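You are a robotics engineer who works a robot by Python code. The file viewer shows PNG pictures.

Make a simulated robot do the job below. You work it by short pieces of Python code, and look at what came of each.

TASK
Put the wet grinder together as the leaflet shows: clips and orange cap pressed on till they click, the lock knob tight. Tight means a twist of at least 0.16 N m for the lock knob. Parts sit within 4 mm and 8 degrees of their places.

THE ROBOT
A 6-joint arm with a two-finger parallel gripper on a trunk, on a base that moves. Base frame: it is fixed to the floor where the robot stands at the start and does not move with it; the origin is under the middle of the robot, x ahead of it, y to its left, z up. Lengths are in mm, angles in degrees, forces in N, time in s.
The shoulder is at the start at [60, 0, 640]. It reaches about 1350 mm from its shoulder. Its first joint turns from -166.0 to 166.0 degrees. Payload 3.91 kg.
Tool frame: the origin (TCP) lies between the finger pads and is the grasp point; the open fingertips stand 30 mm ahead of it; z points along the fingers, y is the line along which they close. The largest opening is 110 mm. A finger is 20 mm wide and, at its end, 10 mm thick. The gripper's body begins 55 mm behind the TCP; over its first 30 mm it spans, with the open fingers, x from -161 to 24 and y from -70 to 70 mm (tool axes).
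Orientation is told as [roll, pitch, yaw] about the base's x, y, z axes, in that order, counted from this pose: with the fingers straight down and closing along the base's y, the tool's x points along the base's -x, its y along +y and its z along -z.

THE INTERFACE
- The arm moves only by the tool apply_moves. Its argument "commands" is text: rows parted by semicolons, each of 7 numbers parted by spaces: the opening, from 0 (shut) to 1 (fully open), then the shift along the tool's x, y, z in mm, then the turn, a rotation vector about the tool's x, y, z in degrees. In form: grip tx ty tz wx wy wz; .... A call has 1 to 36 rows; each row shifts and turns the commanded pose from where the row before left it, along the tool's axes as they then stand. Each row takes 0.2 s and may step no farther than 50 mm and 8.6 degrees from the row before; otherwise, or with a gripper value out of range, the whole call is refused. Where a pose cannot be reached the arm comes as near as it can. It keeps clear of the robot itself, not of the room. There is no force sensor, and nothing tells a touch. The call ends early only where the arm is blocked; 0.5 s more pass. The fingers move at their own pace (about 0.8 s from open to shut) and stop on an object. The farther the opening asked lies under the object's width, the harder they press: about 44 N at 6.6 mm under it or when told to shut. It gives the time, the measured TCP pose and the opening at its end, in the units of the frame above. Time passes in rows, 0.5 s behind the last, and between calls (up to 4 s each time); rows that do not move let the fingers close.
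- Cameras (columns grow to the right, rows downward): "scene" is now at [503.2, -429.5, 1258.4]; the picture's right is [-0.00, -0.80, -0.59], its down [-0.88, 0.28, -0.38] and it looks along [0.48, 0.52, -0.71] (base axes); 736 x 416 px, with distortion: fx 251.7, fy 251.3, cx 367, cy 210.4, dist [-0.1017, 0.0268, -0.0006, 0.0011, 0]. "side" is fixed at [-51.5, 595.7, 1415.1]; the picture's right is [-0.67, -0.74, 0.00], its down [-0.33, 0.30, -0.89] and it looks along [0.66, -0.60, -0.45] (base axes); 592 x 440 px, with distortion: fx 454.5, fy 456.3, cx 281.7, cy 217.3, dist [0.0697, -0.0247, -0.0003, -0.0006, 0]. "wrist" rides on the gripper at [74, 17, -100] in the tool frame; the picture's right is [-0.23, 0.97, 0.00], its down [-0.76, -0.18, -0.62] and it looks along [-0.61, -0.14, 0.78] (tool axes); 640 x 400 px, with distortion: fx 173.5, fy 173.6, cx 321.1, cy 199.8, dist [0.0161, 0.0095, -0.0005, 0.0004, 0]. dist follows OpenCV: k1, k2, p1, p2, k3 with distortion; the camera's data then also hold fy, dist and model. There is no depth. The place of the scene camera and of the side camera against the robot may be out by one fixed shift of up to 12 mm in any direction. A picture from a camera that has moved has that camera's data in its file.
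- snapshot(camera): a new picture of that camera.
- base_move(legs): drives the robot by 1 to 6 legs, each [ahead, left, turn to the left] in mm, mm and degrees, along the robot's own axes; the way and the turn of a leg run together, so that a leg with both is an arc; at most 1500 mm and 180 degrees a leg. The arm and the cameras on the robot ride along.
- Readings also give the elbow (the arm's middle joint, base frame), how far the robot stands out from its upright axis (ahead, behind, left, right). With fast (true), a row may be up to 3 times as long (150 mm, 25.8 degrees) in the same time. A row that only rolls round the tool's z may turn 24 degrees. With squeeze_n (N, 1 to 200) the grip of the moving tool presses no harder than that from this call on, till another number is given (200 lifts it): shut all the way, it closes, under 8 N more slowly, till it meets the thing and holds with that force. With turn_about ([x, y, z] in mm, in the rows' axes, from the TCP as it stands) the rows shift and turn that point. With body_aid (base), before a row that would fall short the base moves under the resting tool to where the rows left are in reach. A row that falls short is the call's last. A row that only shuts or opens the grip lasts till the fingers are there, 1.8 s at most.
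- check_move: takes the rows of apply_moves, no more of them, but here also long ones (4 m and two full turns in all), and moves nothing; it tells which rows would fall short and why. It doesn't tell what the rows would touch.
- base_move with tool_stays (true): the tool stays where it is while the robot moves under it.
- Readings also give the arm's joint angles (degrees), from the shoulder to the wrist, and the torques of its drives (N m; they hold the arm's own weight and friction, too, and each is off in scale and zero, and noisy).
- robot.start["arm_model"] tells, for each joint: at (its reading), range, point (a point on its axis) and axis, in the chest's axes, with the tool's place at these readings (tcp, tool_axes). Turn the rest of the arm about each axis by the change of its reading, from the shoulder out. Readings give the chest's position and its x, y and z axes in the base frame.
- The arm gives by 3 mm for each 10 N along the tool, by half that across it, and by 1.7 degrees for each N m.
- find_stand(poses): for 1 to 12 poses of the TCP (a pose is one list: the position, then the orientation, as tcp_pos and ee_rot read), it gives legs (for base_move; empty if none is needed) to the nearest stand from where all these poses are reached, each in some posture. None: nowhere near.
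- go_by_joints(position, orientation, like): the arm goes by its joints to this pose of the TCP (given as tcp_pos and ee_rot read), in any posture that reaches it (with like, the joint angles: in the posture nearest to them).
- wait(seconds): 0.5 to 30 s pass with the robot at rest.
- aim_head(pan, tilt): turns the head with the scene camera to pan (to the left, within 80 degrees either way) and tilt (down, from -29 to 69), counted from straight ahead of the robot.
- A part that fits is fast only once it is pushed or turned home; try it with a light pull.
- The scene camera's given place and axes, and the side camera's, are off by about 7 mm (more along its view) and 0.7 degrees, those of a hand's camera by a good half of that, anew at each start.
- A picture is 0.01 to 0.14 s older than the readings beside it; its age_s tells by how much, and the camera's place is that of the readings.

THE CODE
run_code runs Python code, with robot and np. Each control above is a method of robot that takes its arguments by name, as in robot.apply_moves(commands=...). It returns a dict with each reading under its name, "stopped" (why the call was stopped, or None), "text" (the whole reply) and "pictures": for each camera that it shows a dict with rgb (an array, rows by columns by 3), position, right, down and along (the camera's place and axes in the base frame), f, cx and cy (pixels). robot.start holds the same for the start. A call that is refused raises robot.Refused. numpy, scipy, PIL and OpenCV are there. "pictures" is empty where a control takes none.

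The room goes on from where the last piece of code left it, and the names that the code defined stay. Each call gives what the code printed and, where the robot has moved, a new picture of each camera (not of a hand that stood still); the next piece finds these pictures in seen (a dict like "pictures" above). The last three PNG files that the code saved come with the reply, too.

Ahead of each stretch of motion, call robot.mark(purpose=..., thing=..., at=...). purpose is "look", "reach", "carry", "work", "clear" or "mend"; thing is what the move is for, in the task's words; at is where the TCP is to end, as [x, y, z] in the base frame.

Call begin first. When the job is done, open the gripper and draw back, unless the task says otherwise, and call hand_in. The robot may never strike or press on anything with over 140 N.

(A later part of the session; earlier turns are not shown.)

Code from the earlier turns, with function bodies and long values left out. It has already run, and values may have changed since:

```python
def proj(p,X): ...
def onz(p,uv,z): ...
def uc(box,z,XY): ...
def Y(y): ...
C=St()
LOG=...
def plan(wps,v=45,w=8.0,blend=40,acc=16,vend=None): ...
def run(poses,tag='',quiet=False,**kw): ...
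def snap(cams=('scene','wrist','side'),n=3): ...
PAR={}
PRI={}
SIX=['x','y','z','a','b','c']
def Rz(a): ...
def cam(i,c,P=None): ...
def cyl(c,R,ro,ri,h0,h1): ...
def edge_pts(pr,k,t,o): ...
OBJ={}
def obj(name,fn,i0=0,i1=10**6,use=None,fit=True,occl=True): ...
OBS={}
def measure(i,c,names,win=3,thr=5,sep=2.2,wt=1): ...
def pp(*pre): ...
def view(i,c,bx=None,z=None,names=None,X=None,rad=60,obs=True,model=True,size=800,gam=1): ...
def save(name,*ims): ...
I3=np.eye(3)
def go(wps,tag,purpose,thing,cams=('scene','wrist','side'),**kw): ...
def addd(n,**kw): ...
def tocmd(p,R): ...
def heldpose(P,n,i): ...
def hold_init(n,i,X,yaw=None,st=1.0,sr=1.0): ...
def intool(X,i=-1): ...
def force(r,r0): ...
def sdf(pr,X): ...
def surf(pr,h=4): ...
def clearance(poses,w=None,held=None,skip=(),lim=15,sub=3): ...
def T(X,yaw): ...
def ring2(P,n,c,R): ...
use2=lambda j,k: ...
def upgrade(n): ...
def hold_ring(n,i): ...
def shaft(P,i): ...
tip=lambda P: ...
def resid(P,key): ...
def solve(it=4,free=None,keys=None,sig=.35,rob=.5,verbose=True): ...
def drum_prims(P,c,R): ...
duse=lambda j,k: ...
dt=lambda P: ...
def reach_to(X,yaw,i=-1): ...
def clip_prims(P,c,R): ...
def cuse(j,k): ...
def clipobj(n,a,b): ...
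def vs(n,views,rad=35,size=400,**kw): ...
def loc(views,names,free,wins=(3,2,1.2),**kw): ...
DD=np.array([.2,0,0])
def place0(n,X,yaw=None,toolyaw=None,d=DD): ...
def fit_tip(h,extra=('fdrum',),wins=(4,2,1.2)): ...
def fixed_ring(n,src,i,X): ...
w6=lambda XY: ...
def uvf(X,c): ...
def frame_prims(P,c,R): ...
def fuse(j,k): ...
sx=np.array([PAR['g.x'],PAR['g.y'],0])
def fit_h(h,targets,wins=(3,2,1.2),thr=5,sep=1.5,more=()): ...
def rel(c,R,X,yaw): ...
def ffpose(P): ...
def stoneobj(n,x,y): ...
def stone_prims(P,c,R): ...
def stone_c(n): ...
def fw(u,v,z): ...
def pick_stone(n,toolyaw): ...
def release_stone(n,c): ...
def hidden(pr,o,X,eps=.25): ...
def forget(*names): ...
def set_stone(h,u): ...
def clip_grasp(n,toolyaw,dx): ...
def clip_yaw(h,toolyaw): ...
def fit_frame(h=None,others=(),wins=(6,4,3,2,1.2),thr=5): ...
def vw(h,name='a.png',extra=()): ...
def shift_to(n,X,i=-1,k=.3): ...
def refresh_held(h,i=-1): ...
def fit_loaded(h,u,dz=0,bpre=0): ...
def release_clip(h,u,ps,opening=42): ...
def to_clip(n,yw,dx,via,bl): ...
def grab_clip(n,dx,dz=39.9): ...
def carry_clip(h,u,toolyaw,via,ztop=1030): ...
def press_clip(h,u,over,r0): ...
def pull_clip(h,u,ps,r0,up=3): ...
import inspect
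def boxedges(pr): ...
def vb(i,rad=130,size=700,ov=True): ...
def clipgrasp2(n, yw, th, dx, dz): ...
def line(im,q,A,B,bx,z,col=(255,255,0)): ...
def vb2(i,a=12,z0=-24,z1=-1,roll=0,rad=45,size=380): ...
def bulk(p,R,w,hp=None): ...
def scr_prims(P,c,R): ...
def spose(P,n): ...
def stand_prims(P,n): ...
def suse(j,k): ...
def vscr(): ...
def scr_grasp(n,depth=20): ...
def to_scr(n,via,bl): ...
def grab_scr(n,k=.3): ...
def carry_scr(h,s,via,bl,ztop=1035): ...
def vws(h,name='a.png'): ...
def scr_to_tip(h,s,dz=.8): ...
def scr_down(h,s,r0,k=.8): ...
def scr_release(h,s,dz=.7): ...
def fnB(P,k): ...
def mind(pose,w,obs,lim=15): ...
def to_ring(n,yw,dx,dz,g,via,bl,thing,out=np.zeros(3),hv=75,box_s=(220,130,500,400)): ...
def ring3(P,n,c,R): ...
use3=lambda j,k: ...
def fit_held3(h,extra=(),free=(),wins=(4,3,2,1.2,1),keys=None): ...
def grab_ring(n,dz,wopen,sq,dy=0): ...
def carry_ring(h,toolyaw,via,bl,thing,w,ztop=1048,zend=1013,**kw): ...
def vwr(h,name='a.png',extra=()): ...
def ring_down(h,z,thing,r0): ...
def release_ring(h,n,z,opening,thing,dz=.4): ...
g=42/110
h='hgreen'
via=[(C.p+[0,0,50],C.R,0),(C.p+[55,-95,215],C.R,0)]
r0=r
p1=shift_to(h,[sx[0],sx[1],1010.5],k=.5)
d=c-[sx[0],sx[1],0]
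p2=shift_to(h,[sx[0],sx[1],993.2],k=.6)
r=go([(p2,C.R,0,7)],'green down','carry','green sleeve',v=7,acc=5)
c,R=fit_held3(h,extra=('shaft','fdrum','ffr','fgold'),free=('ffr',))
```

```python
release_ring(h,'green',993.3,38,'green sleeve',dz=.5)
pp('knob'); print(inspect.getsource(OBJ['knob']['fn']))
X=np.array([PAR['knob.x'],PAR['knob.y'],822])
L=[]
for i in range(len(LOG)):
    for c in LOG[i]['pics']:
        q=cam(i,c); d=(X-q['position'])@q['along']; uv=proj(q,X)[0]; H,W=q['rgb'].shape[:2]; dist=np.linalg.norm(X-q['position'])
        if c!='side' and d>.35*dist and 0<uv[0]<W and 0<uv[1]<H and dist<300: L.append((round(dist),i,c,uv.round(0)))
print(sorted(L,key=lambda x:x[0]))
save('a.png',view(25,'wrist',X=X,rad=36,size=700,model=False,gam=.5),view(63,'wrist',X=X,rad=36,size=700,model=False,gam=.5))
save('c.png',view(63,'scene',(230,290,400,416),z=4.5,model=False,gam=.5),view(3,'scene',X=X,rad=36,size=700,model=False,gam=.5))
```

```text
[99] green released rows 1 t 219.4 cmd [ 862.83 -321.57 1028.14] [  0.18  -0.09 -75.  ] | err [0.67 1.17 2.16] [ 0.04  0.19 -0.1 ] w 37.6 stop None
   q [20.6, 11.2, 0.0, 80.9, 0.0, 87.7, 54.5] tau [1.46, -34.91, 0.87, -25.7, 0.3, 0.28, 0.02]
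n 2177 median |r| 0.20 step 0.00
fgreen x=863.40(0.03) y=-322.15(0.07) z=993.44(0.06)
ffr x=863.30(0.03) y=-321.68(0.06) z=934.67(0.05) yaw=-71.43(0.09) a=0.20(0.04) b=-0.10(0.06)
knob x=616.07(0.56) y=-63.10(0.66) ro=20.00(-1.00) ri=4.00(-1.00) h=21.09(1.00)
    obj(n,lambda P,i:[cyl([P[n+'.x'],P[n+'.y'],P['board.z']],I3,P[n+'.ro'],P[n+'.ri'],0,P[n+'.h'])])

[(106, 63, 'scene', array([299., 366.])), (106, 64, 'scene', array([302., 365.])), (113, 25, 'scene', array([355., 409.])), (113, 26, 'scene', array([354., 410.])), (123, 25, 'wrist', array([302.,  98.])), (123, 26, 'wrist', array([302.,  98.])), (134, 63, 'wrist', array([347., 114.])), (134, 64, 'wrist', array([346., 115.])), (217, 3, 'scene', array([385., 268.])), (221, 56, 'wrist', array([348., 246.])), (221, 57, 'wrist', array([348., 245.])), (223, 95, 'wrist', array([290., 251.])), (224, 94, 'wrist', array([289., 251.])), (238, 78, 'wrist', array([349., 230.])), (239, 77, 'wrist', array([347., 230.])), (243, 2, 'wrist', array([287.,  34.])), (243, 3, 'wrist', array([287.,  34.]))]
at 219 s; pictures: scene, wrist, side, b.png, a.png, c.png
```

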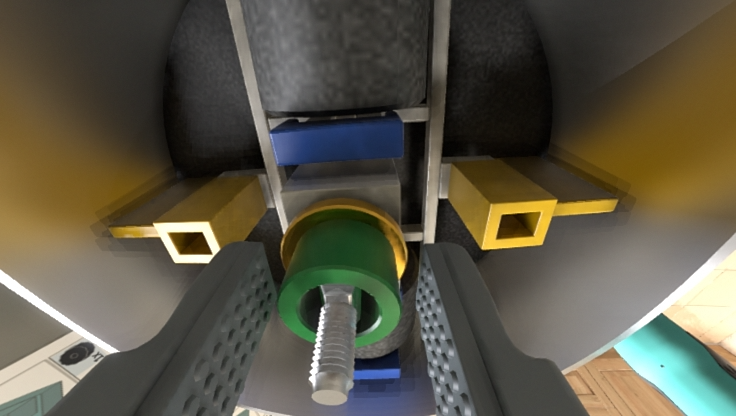

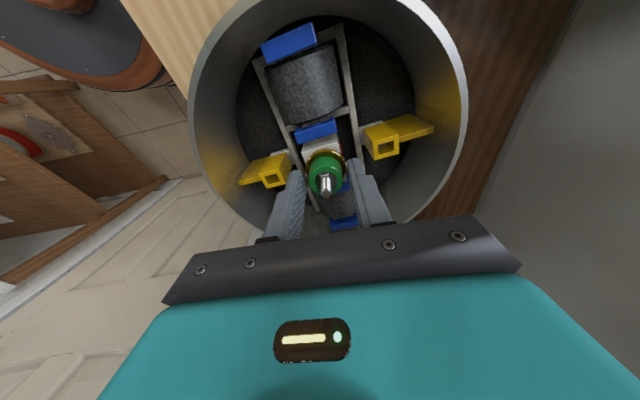

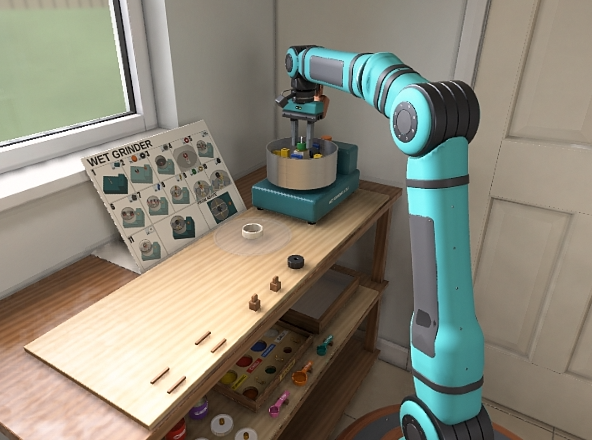

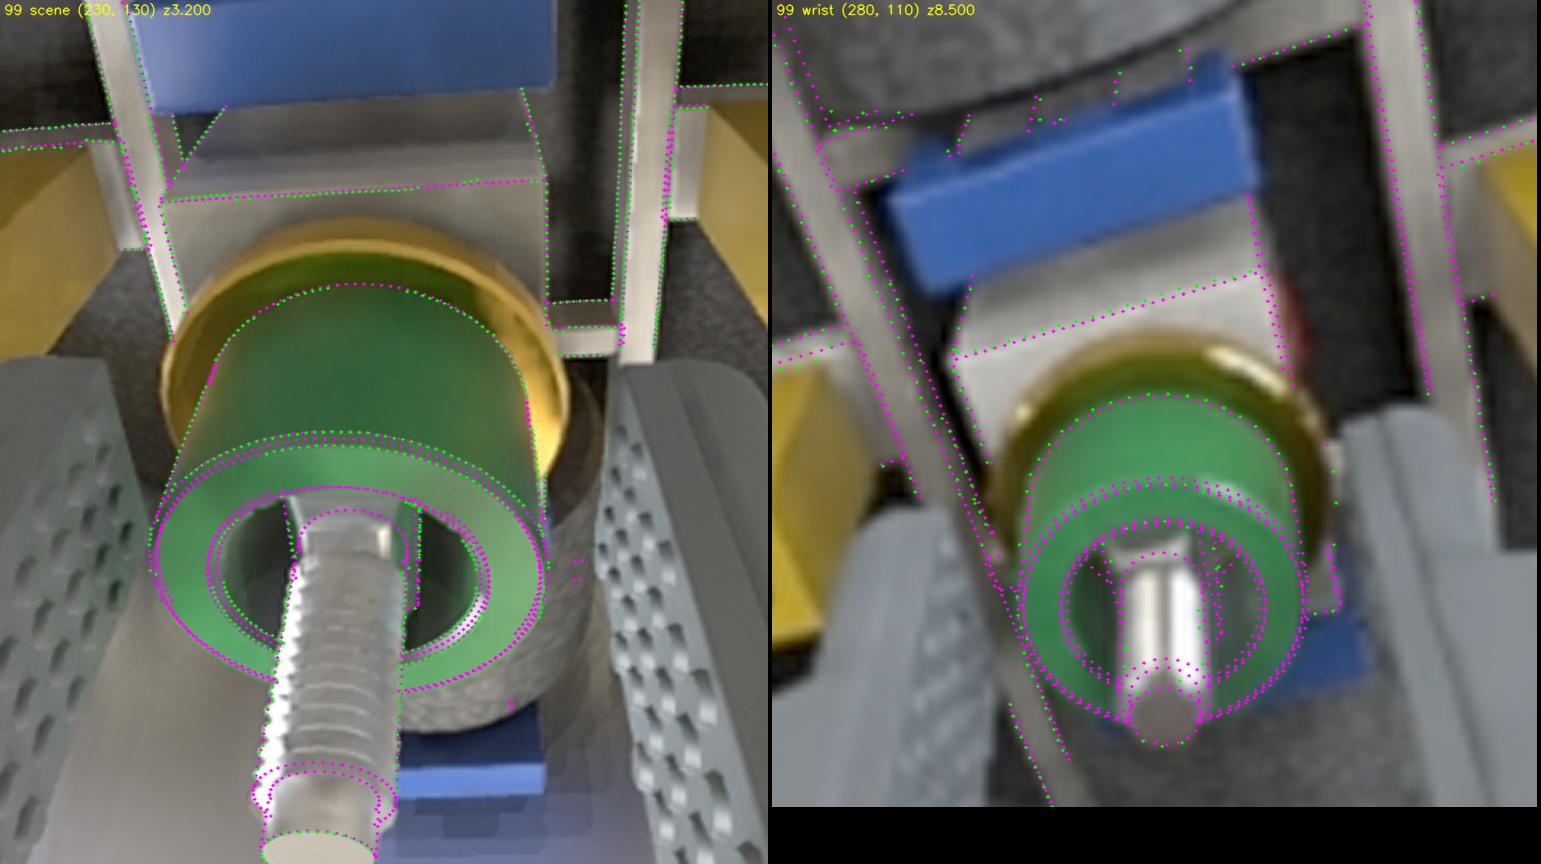

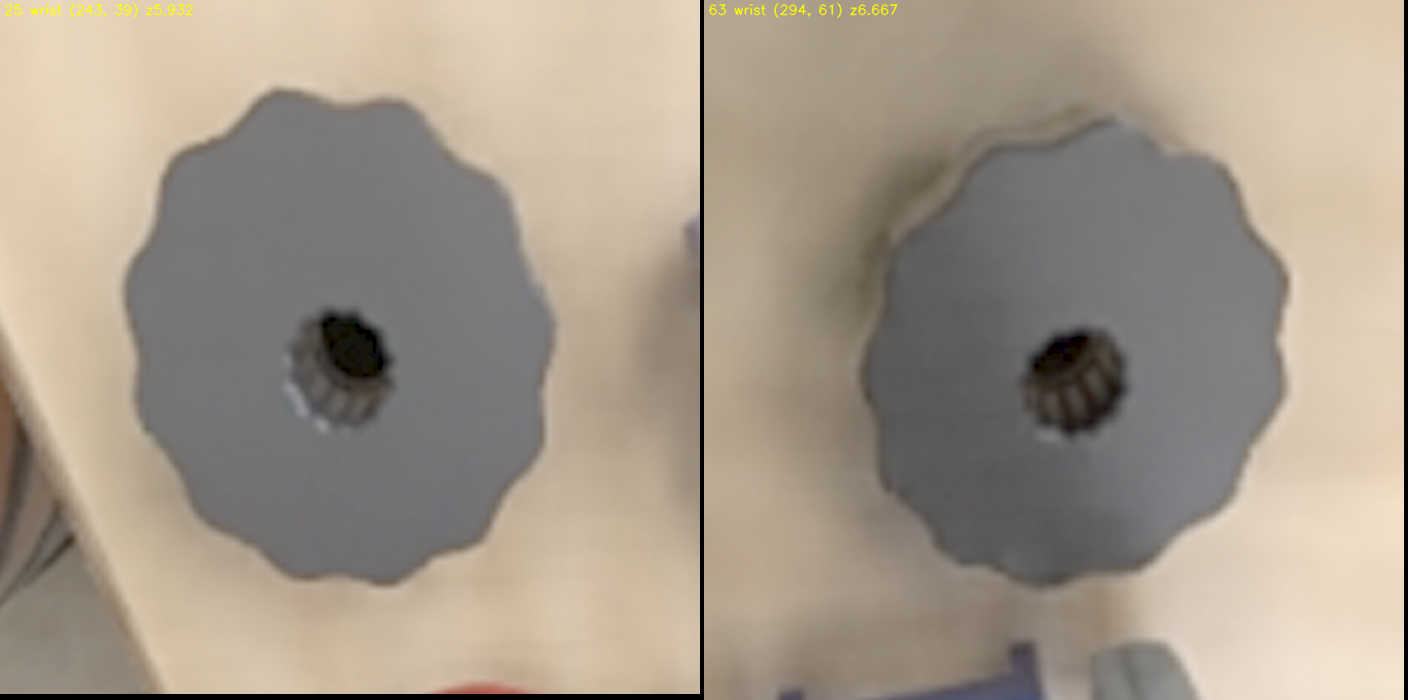

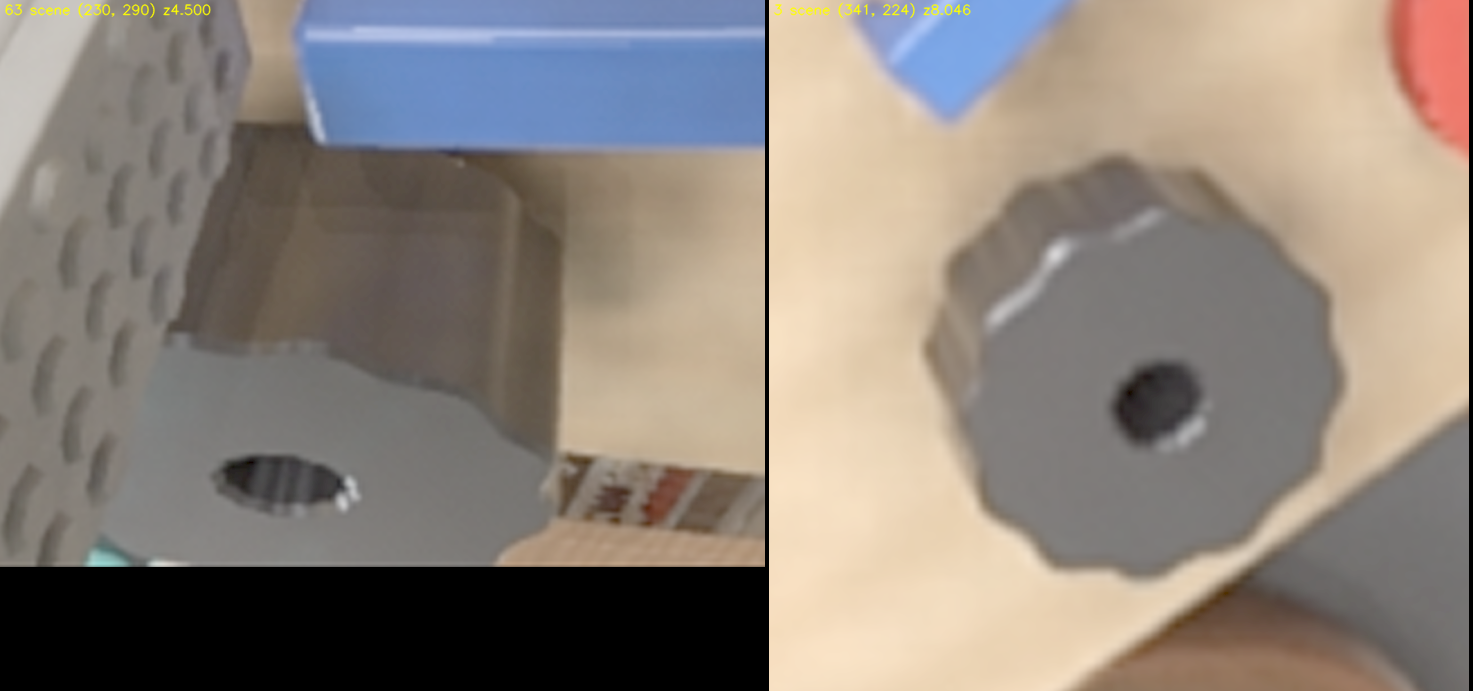

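```python
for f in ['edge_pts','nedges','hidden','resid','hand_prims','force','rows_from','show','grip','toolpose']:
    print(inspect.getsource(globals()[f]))
pp('shaft'); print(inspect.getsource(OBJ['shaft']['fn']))
print(robot.start['arm_model'])
```

```text
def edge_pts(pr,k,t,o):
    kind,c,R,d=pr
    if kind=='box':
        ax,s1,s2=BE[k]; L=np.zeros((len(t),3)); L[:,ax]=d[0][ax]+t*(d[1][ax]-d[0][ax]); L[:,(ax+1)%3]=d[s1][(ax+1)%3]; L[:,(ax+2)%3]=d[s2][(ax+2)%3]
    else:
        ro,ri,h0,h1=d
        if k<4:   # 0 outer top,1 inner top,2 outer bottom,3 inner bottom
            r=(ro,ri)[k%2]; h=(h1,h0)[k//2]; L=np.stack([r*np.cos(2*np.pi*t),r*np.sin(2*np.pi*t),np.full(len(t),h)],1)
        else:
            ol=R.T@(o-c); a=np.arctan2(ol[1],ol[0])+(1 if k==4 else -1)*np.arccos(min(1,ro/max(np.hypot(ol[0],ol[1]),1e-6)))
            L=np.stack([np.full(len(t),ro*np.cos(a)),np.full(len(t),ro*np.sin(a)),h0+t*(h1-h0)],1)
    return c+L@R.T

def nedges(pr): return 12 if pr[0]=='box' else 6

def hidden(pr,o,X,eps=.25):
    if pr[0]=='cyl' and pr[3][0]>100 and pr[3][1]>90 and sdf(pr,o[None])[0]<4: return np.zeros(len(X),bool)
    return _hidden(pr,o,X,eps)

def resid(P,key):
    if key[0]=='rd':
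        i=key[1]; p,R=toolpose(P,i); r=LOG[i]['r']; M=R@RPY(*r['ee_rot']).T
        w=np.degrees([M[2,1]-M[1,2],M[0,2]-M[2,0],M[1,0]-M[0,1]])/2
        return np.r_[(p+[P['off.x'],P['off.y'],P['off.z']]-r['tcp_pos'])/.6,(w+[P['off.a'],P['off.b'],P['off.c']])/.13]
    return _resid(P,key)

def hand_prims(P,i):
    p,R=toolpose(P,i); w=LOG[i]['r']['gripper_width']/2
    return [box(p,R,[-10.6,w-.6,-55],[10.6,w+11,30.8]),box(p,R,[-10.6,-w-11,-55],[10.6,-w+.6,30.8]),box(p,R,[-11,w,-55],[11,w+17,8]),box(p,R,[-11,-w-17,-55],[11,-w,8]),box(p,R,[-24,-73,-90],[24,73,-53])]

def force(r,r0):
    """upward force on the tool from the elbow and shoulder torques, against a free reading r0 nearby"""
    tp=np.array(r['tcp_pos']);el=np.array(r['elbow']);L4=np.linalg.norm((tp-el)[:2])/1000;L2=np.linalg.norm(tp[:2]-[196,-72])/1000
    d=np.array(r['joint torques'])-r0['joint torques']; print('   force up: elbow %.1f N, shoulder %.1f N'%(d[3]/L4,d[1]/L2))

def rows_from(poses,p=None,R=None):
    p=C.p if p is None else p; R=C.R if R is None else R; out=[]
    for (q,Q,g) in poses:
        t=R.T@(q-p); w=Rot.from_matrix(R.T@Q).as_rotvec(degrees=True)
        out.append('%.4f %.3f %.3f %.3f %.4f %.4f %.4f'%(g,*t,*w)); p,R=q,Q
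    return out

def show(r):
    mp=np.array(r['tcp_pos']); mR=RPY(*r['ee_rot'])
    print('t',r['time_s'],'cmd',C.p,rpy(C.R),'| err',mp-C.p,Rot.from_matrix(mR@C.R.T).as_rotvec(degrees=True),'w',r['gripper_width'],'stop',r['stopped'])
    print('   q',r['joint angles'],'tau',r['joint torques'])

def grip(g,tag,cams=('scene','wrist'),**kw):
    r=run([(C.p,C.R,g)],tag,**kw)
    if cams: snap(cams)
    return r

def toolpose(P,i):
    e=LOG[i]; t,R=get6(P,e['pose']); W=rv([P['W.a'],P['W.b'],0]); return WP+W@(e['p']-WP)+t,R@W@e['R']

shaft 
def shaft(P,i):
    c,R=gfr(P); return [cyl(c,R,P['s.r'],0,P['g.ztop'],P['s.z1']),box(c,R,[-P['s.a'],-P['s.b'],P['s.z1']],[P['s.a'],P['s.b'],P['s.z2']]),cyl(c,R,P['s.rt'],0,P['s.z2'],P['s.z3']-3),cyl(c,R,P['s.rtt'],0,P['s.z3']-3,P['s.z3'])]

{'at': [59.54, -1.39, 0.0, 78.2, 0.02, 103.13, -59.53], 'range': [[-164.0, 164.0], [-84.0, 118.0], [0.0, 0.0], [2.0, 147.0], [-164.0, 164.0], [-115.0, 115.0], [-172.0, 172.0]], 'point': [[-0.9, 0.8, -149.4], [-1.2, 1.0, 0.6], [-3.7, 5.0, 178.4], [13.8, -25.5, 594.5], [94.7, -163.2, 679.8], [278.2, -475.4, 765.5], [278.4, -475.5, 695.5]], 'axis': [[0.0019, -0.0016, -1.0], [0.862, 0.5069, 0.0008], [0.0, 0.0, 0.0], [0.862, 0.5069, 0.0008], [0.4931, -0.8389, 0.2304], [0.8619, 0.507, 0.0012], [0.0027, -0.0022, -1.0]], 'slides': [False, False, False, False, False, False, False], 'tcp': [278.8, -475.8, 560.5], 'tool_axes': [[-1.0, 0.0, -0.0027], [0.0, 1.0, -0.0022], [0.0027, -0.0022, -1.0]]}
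at 219 s; pictures: none, as the robot has not moved
```

```python
class Lob(tuple): pass
def lobed(c,R,ro,ri,h0,h1,amp):
    d=Lob((ro,ri,h0,h1)); d.amp=amp; return ('cyl',np.array(c,float),R,d)
if '_edge_pts0' not in globals(): _edge_pts0=edge_pts; _hidden0=hidden
def edge_pts(pr,k,t,o):
    if isinstance(pr[3],Lob) and k in(0,2):
        kind,c,R,d=pr; a=2*np.pi*t; r=d[0]+d.amp*np.cos(12*a)
        return c+np.stack([r*np.cos(a),r*np.sin(a),np.full(len(t),d[3] if k==0 else d[2])],1)@R.T
    return _edge_pts0(pr,k,t,o)
def hidden(pr,o,X,eps=.25):
    if isinstance(pr[3],Lob): d=pr[3]; pr=('cyl',pr[1],pr[2],(d[0]-abs(d.amp),d[1],d[2],d[3]))
    return _hidden0(pr,o,X,eps)
addd('K',ro=(20.5,1),ri=(4.6,.7),h=(21,1.5),h0=(2,2),amp=(.55,.3),rb=(13,0))
def knob_prims(P,c,R): return [lobed(c,R,P['K.ro'],P['K.ri'],P['K.h0'],P['K.h'],P['K.amp']),cyl(c,R,P['K.rb'],P['K.ri'],0,P['K.h0'])]
kuse=lambda j,k:j==0 and k in(0,1,2)
addd('knob',x=(615.5,2),y=(-63,2),yaw=(0,20)); forget('knob')
obj('knob',lambda P,k:knob_prims(P,[P['knob.x'],P['knob.y'],P['board.z']],Rz(P['knob.yaw'])),use=kuse)
# lobe tips from picture 25
q=cam(25,'wrist'); tips=[(285,90),(400,100),(500,185),(553,320),(540,450),(485,540),(390,585),(295,578),(205,518),(137,410),(125,290),(175,160)]
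Xs=np.array([onz(q,uc((243,39),5.932,t),PAR['board.z']+21) for t in tips]); c=Xs.mean(0); an=np.degrees(np.arctan2(Xs[:,1]-c[1],Xs[:,0]-c[0])); print(c,np.hypot(*(Xs-c)[:,:2].T),an%30)
ph=np.degrees(np.angle(np.exp(1j*np.radians(12*an)).mean()))/12; addd('knob',x=(c[0],2),y=(c[1],2),yaw=(ph,5))
VK=[(25,'wrist'),(63,'wrist'),(3,'scene'),(63,'scene'),(25,'scene'),(69,'side')]
for win in(5,4,3,2,1.2):
    for a,cc in VK: measure(a,cc,['knob'],win,wt=.3 if cc=='side' else 1,sep=1.5,thr=3)
    solve(3,free=lambda n:n.split('.')[0] in('K','knob'),keys=[k for k in OBS if k[2]=='knob'],rob=max(.5,win/3),verbose=win<1.5)
pp('K','knob')
save('a.png',view(25,'wrist',X=X,rad=36,size=700,names=['knob'],gam=.5),view(63,'wrist',X=X,rad=36,size=700,names=['knob'],gam=.5))
save('c.png',view(63,'scene',(230,290,400,416),z=4.5,names=['knob'],gam=.5),view(3,'scene',X=X,rad=36,size=700,names=['knob'],gam=.5))
save('b.png',view(25,'scene',(270,330,440,416),z=5,names=['knob'],gam=.5),view(69,'side',X=X,rad=36,size=500,names=['knob'],gam=.5))
```

```text
[615.85 -63.05 831.96] [20.08 20.26 20.14 20.18 20.28 20.65 20.4  20.44 20.19 20.43 20.19 20.11] [11.07 14.02 15.38 13.65 12.37 13.84 12.28 13.49 13.41 11.84 14.24 12.33]
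n 436 median |r| 0.21 step 0.02
K ro=19.85(0.04) ri=4.70(0.05) h=21.26(0.05) h0=2.81(0.13) amp=0.53(0.05) rb=13.00(-1.00)
knob x=615.82(0.04) y=-63.04(0.04) ro=20.00(-1.00) ri=4.00(-1.00) h=21.09(1.00) yaw=12.83(0.44)
at 219 s; pictures: a.png, c.png, b.png
```

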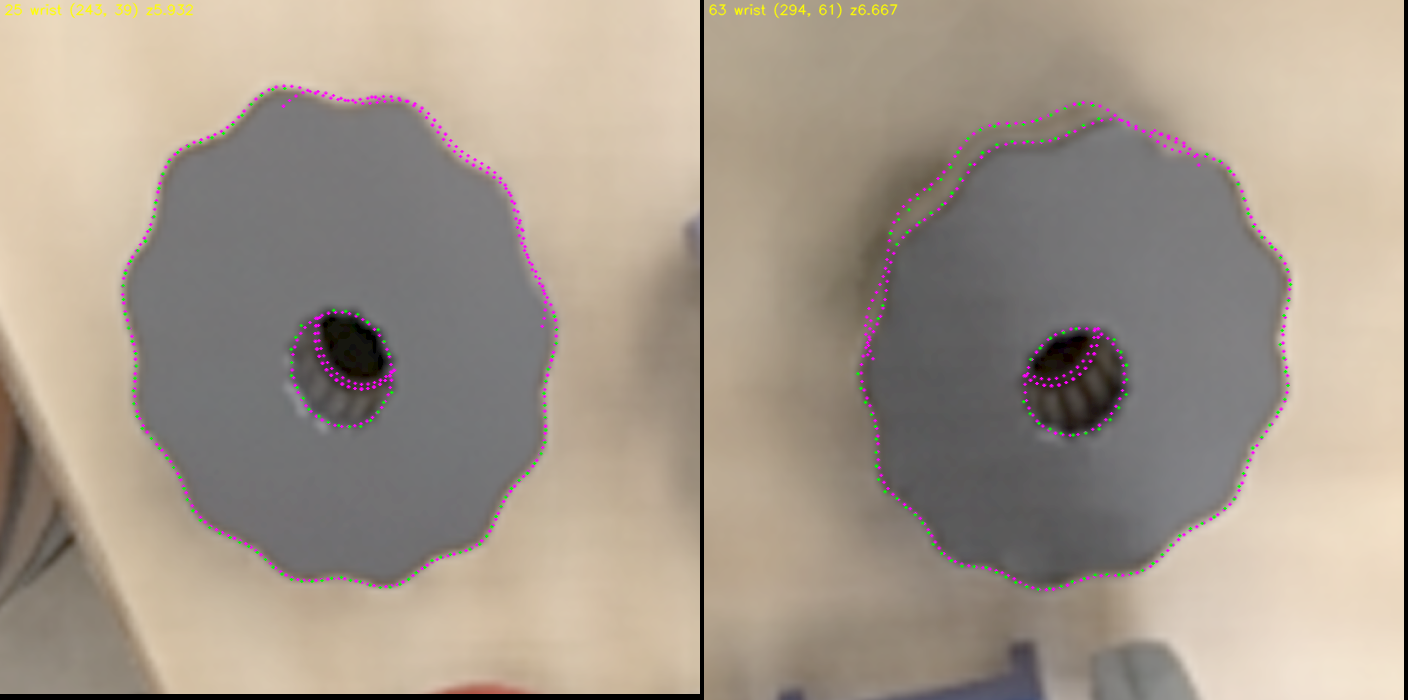

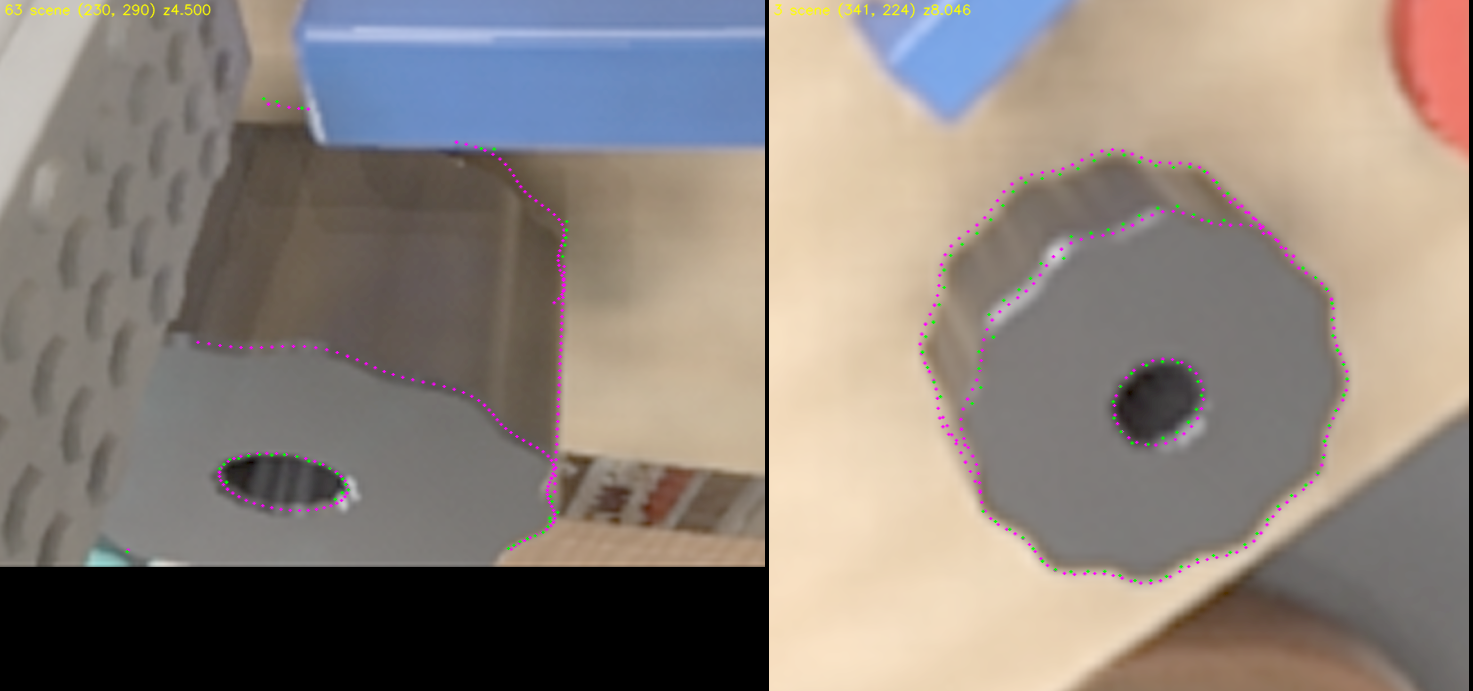

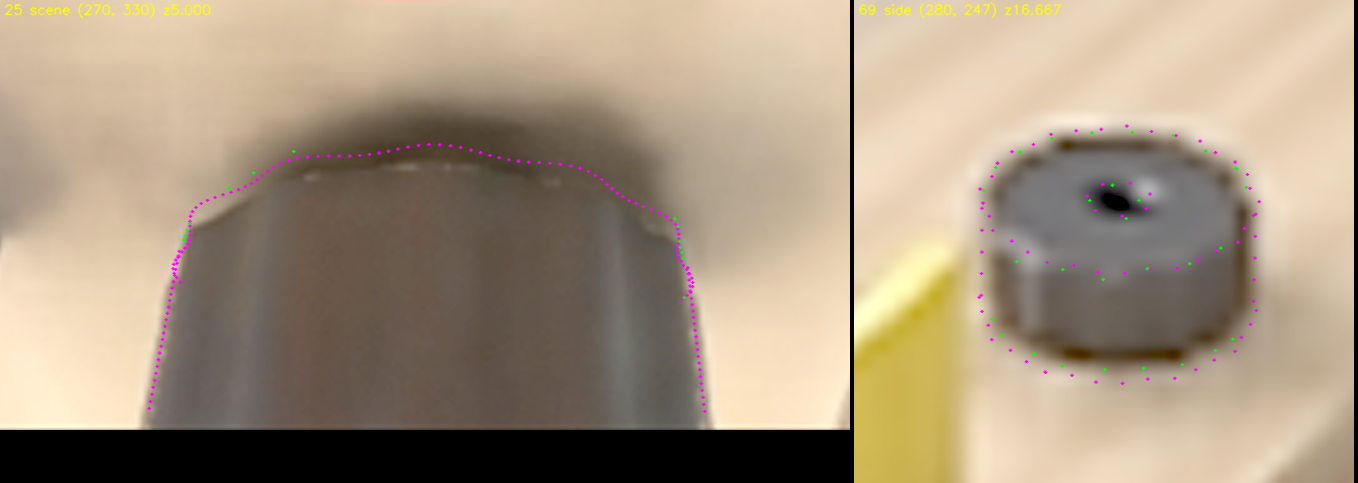

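```python
PAR['K.h0']=4.6; PRI['K.h0']=(4.6,.5); forget('knob')
g=56/110; yw=PAR['knob.yaw']+15
via=[(C.p+[0,0,52],Y(-66),42/110),(*T([770,-220,1062],-25),g)]
n='knob'; c=np.array([PAR['knob.x'],PAR['knob.y'],PAR['board.z']]); gp=c+[0,0,36.5]
wps=via+[(*T(gp+[0,0,70],yw-6),g),(*tocmd(gp-DD,Y(yw)),g,18)]; bl=[16,90,40]
res=clearance(plan(wps,blend=bl,w=8.4)); assert all(v[0]>2 or v[1]==0 for k,v in res.items())
r=go(wps,'at knob','reach','lock knob',blend=bl,w=8.4); i=len(LOG)-1
V=[(i,'scene'),(i,'wrist')]
for win in(8,5,3,2,1.2,1.2):
    for a,cc in V: measure(a,cc,[n,'pads'],win,sep=1.5,thr=3)
    if win<3:
        for a,cc in VK[:-1]: measure(a,cc,['knob'],win,sep=1.5,thr=3)
    solve(3,free=lambda x:x.split('.')[0] in ['e%d'%i]+(['K','knob'] if win<3 else []),keys=[k for k in OBS if k[0]==i or k[2]=='knob'],rob=max(.5,win/3),verbose=win<1.5)
pp('e%d'%i,'K','knob'); print('bottom in tool',intool([PAR['knob.x'],PAR['knob.y'],PAR['board.z']]))
save('a.png',view(i,'scene',(230,150,510,416),z=3,names=[n,'pads'],gam=.5),view(i,'wrist',(280,130,370,215),z=8.5,names=[n,'pads'],gam=.5))
```

```text
clearance (18 rows): finger-fgreen 5.2@0; finger-board 6.3@17; finger-fgold 7.3@0; finger-knob 8.1@17; finger-ffr 12.7@0; finger-shaft 14.3@0
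[100] at knob rows 18 t 224.2 cmd [615.8  -63.08 846.88] [-0.13 -0.15 27.83] | err [1.4  0.28 3.12] [-0.19  0.41 -0.23] w 56.5 stop None
   q [-1.1, -14.3, 0.0, 127.1, -0.3, 67.3, -26.3] tau [1.3, -9.86, 0.05, -24.96, 0.52, 0.13, 0.18]
n 1113 median |r| 0.21 step 0.03
n 1115 median |r| 0.21 step 0.01
e100 x=1.33(0.07) y=-1.30(0.06) z=1.19(0.07) a=-0.10(0.08) b=0.05(0.08) c=-0.17(0.09) w=-0.07(0.02)
K ro=19.94(0.03) ri=4.62(0.03) h=21.00(0.05) h0=4.48(0.07) amp=0.54(0.03) rb=13.00(-1.00)
knob x=615.85(0.04) y=-63.08(0.04) ro=20.00(-1.00) ri=4.00(-1.00) h=21.09(1.00) yaw=13.02(0.27)
bottom in tool [ 0.34  1.66 37.69]
at 224 s; pictures: scene, wrist, side, a.png
```

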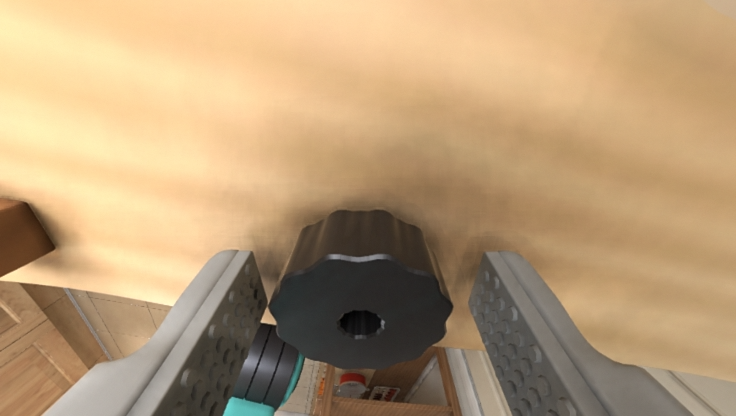

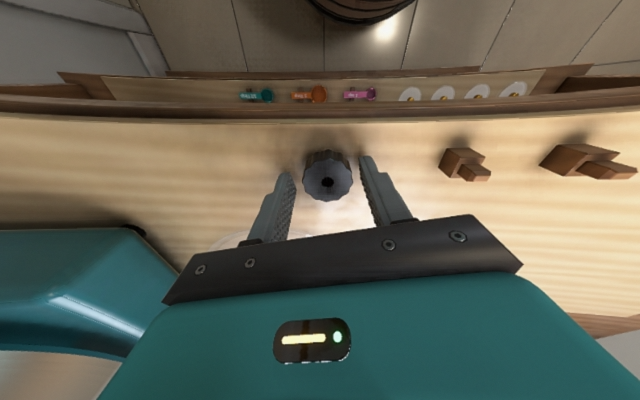

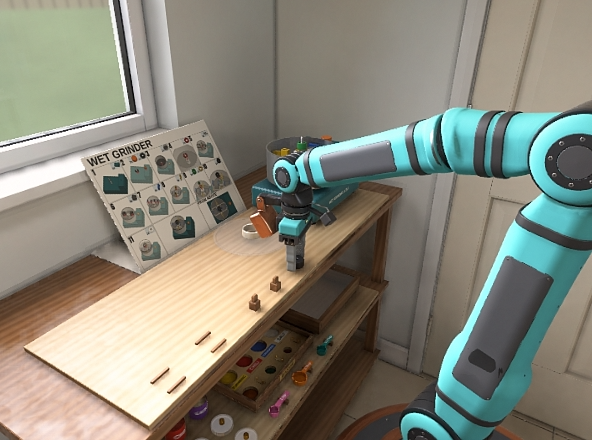

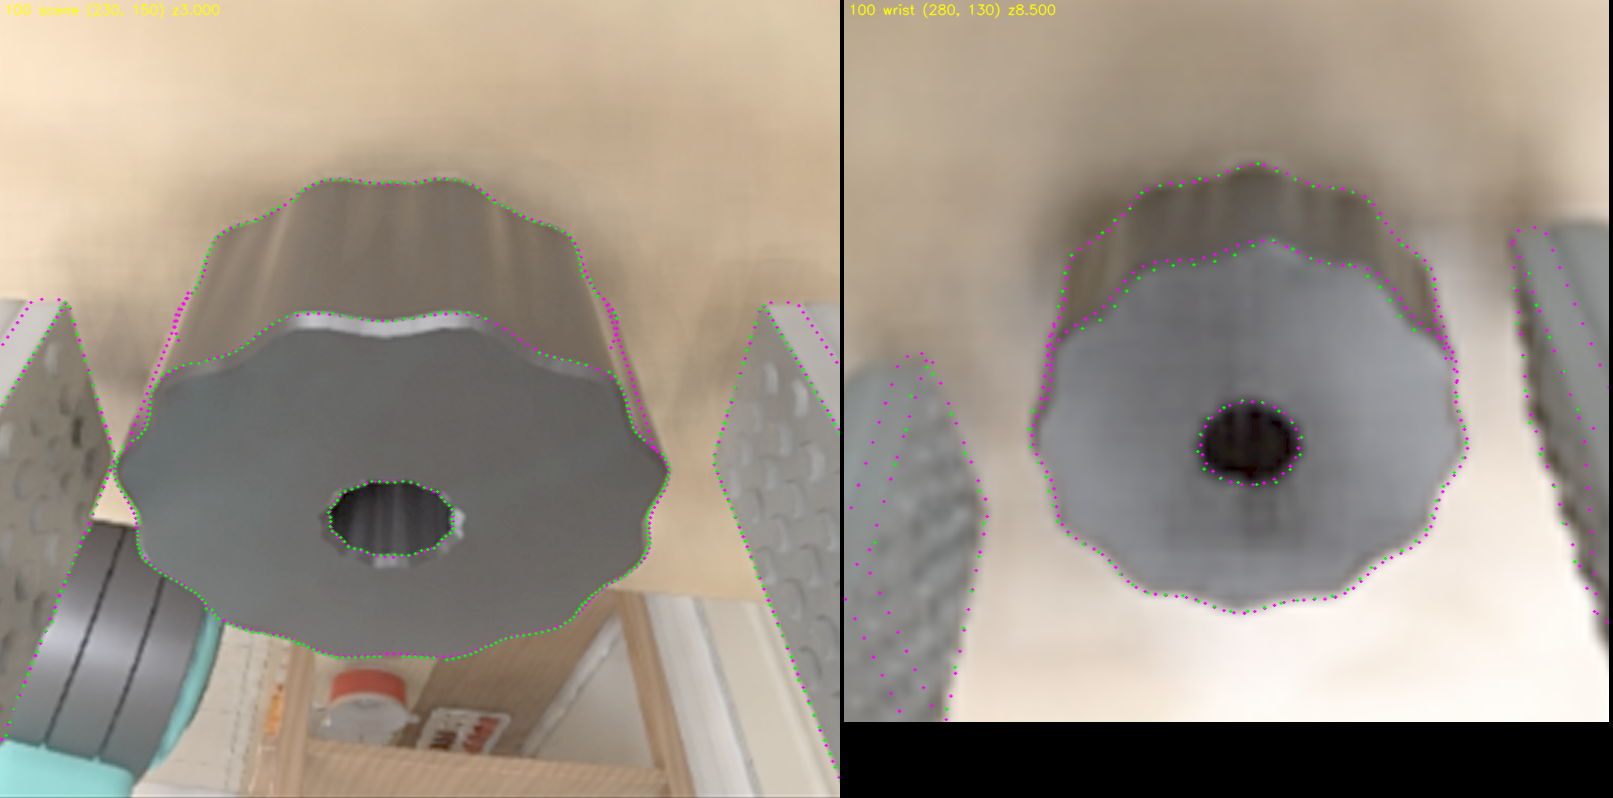

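```python
pn=C.p+C.R@np.array([0,1.0,1.0])
r=run([(pn,C.R,51/110),(pn,C.R,47/110),(pn,C.R,0)],'knob gripped',squeeze_n=20); snap(('scene','wrist')); i=len(LOG)-1
for k in SIX: PAR['e%d.%s'%(i,k)]=0 if k in 'xyz' else PAR['e%d.%s'%(i-1,k)]
h='hknob'; OBJ['knob']['i1']=i-1; hold_init(h,i,[PAR['knob.x'],PAR['knob.y'],PAR['board.z']],yaw=PAR['knob.yaw'],sr=2)
obj(h,lambda P,k:knob_prims(P,*heldpose(P,'hknob',k)),i0=i,use=kuse)
def fit_knob(extra=(),free=(),wins=(6,4,3,2,1.2),h='hknob',name='a.png'):
    i=len(LOG)-1; forget(h,*free)
    for win in wins:
        for c in('scene','wrist'):
            measure(i,c,[h,'pads'],win,sep=1.5,thr=3)
            if extra: measure(i,c,list(extra),win,sep=1.5,thr=5)
        solve(3,free=lambda x:x.split('.')[0] in('e%d'%i,h,*free),keys=[k for k in OBS if k[0]==i],rob=max(.5,win/3),verbose=win==wins[-1])
    pp('e%d'%i,h,*free); c,R=heldpose(PAR,h,i)
    print('knob - shaft',c-[sx[0],sx[1],0],'tilt',R[:2,2]*57.3,'yaw %.1f'%np.degrees(np.arctan2(R[1,0],R[0,0])))
    save(name,view(i,'scene',(215,130,505,416),z=2.9,names=[h,'pads',*extra],gam=.5),view(i,'wrist',(280,120,370,215),z=8.5,names=[h,'pads',*extra],gam=.5)); return c,R
fit_knob()
```

```text
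[101] knob gripped rows 3 t 226.0 cmd [615.33 -62.2  845.88] [-0.13 -0.15 27.83] | err [1.07 1.5  3.22] [ 0.04  0.19 -0.23] w 37.5 stop None
   q [-1.2, -14.4, 0.0, 127.3, -0.1, 67.0, -26.3] tau [1.09, -9.88, 0.22, -24.04, 0.38, 0.12, 0.0]
n 498 median |r| 0.24 step 0.00
e101 x=0.40(0.48) y=-0.23(0.48) z=0.81(0.48) a=0.05(0.09) b=-0.01(0.10) c=-0.17(0.10) w=0.09(0.02)
hknob x=0.50(0.07) y=-0.11(0.07) z=36.33(0.05) a=0.59(0.22) b=0.36(0.14) c=-13.90(0.39)
knob - shaft [-248.2   258.89  810.95] tilt [0.03 0.65] yaw 13.8
at 226 s; pictures: scene, wrist, side, a.png
```

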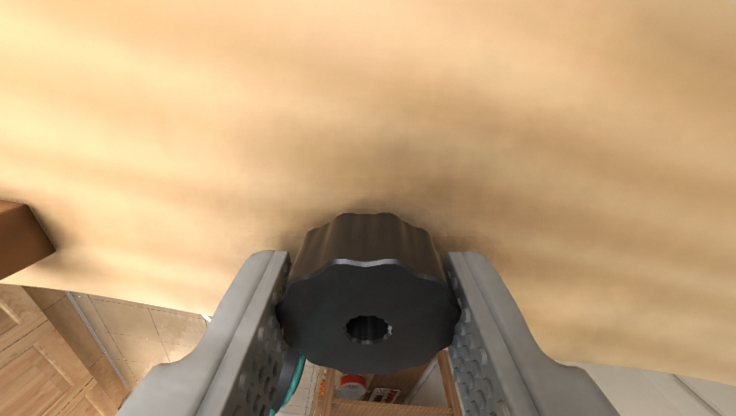

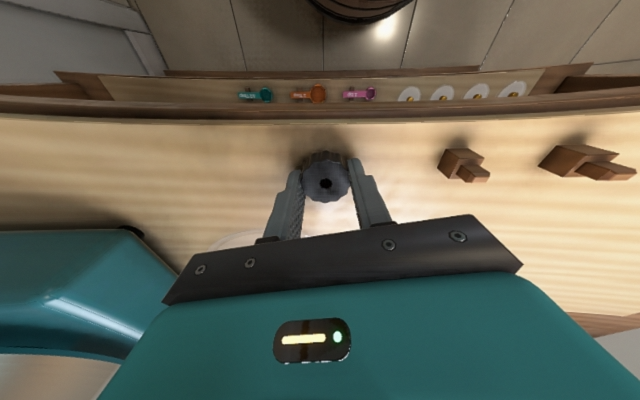

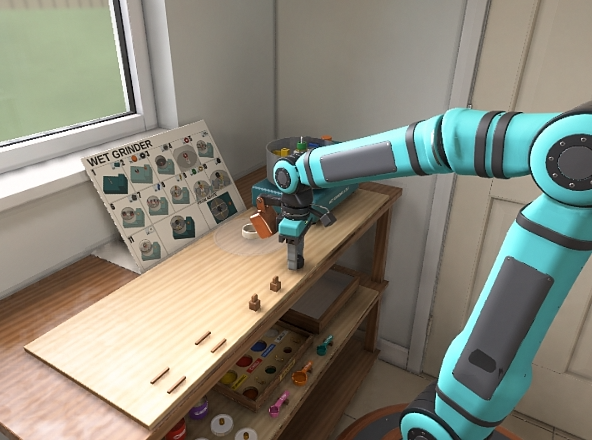

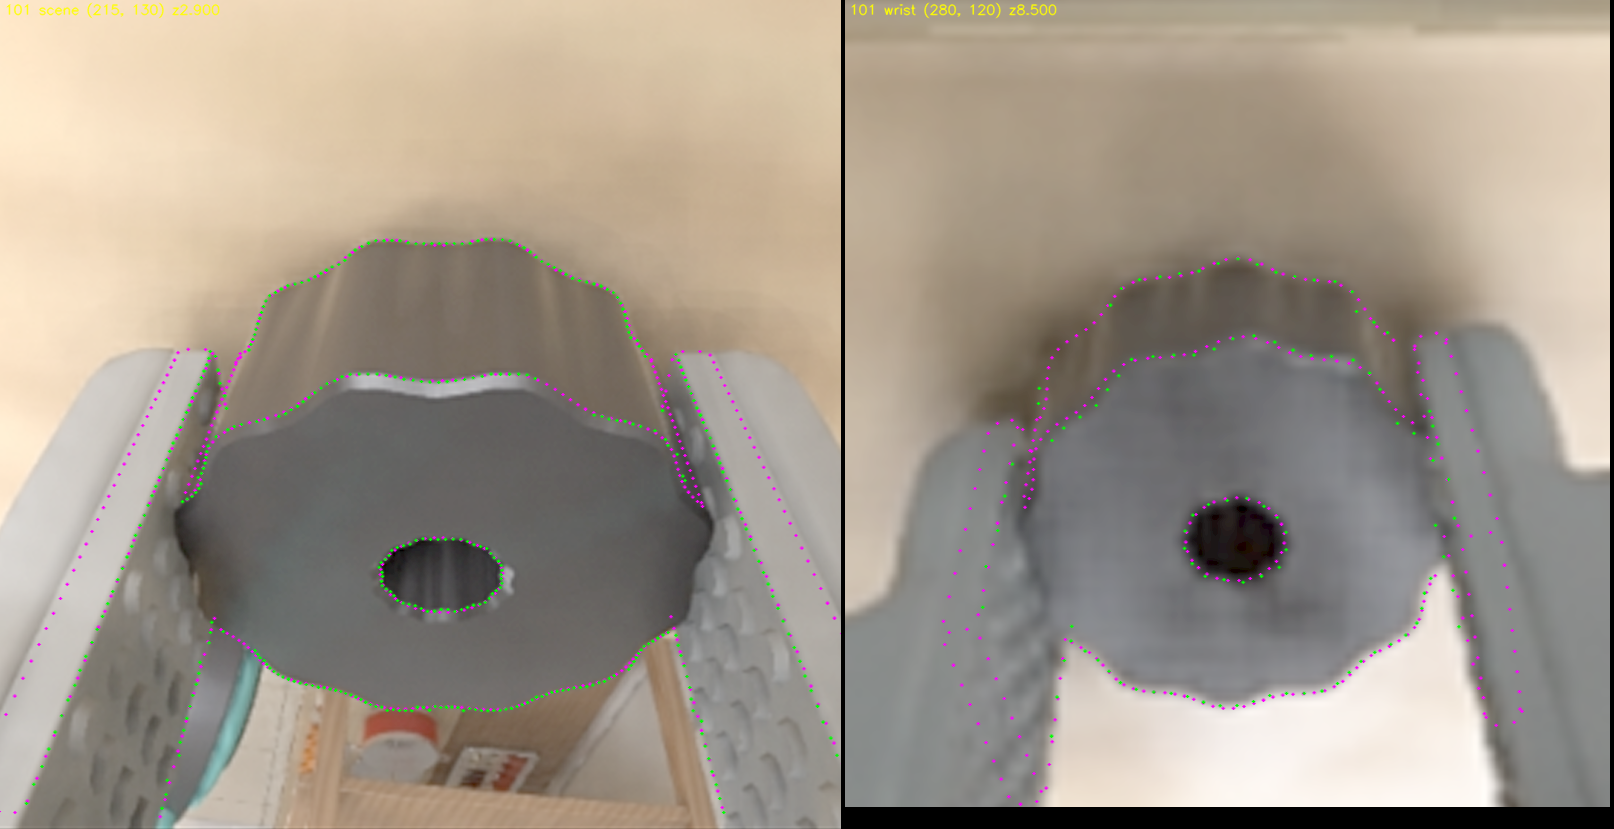

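```python
PAR['hknob.y']=0; PAR['hknob.a']=0
via=[(C.p+[0,0,55],Y(36),0),(C.p+[75,-80,215],Y(85),0)]
wps=via+[(*place0(h,[sx[0],sx[1],1056],toolyaw=138),0),(*place0(h,[sx[0],sx[1],1033.5],toolyaw=142),0,12)]; bl=[30,90,14]
res=clearance(plan(wps,blend=bl,w=8.4),w=38,held=h); assert all(v[0]>2 or v[1]==0 for k,v in res.items())
r=go(wps,'knob over tip','carry','lock knob',blend=bl,w=8.4)
c,R=fit_knob(extra=('shaft','fdrum','ffr','fgreen','fgold'),free=('ffr',))
```

```text
clearance (17 rows): held-board 2.1@0; held-shaft 5.3@16; finger-board 8.5@0
[102] knob over tip rows 17 t 230.7 cmd [ 862.2  -321.14 1070.26] [ -0.09   0.18 142.  ] | err [1.1  1.24 3.04] [0.32 0.23 0.  ] w 37.5 stop None
   q [20.7, 11.4, 0.0, 76.1, 0.2, 92.2, -162.5] tau [0.6, -36.93, -0.07, -25.13, 0.48, 0.2, 0.07]
n 1992 median |r| 0.24 step 0.01
e102 x=0.55(0.07) y=-0.64(0.07) z=1.51(0.04) a=0.19(0.03) b=0.02(0.04) c=0.06(0.09) w=0.07(0.02)
hknob x=0.47(0.08) y=-0.10(0.06) z=36.30(0.05) a=0.47(0.19) b=0.47(0.16) c=-14.55(0.43)
ffr x=863.26(0.05) y=-321.73(0.04) z=934.79(0.08) yaw=-71.31(0.10) a=0.03(0.07) b=-0.09(0.06)
knob - shaft [   0.37   -0.43 1035.04] tilt [-0.64 -0.26] yaw 127.5
at 231 s; pictures: scene, wrist, side, a.png
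```

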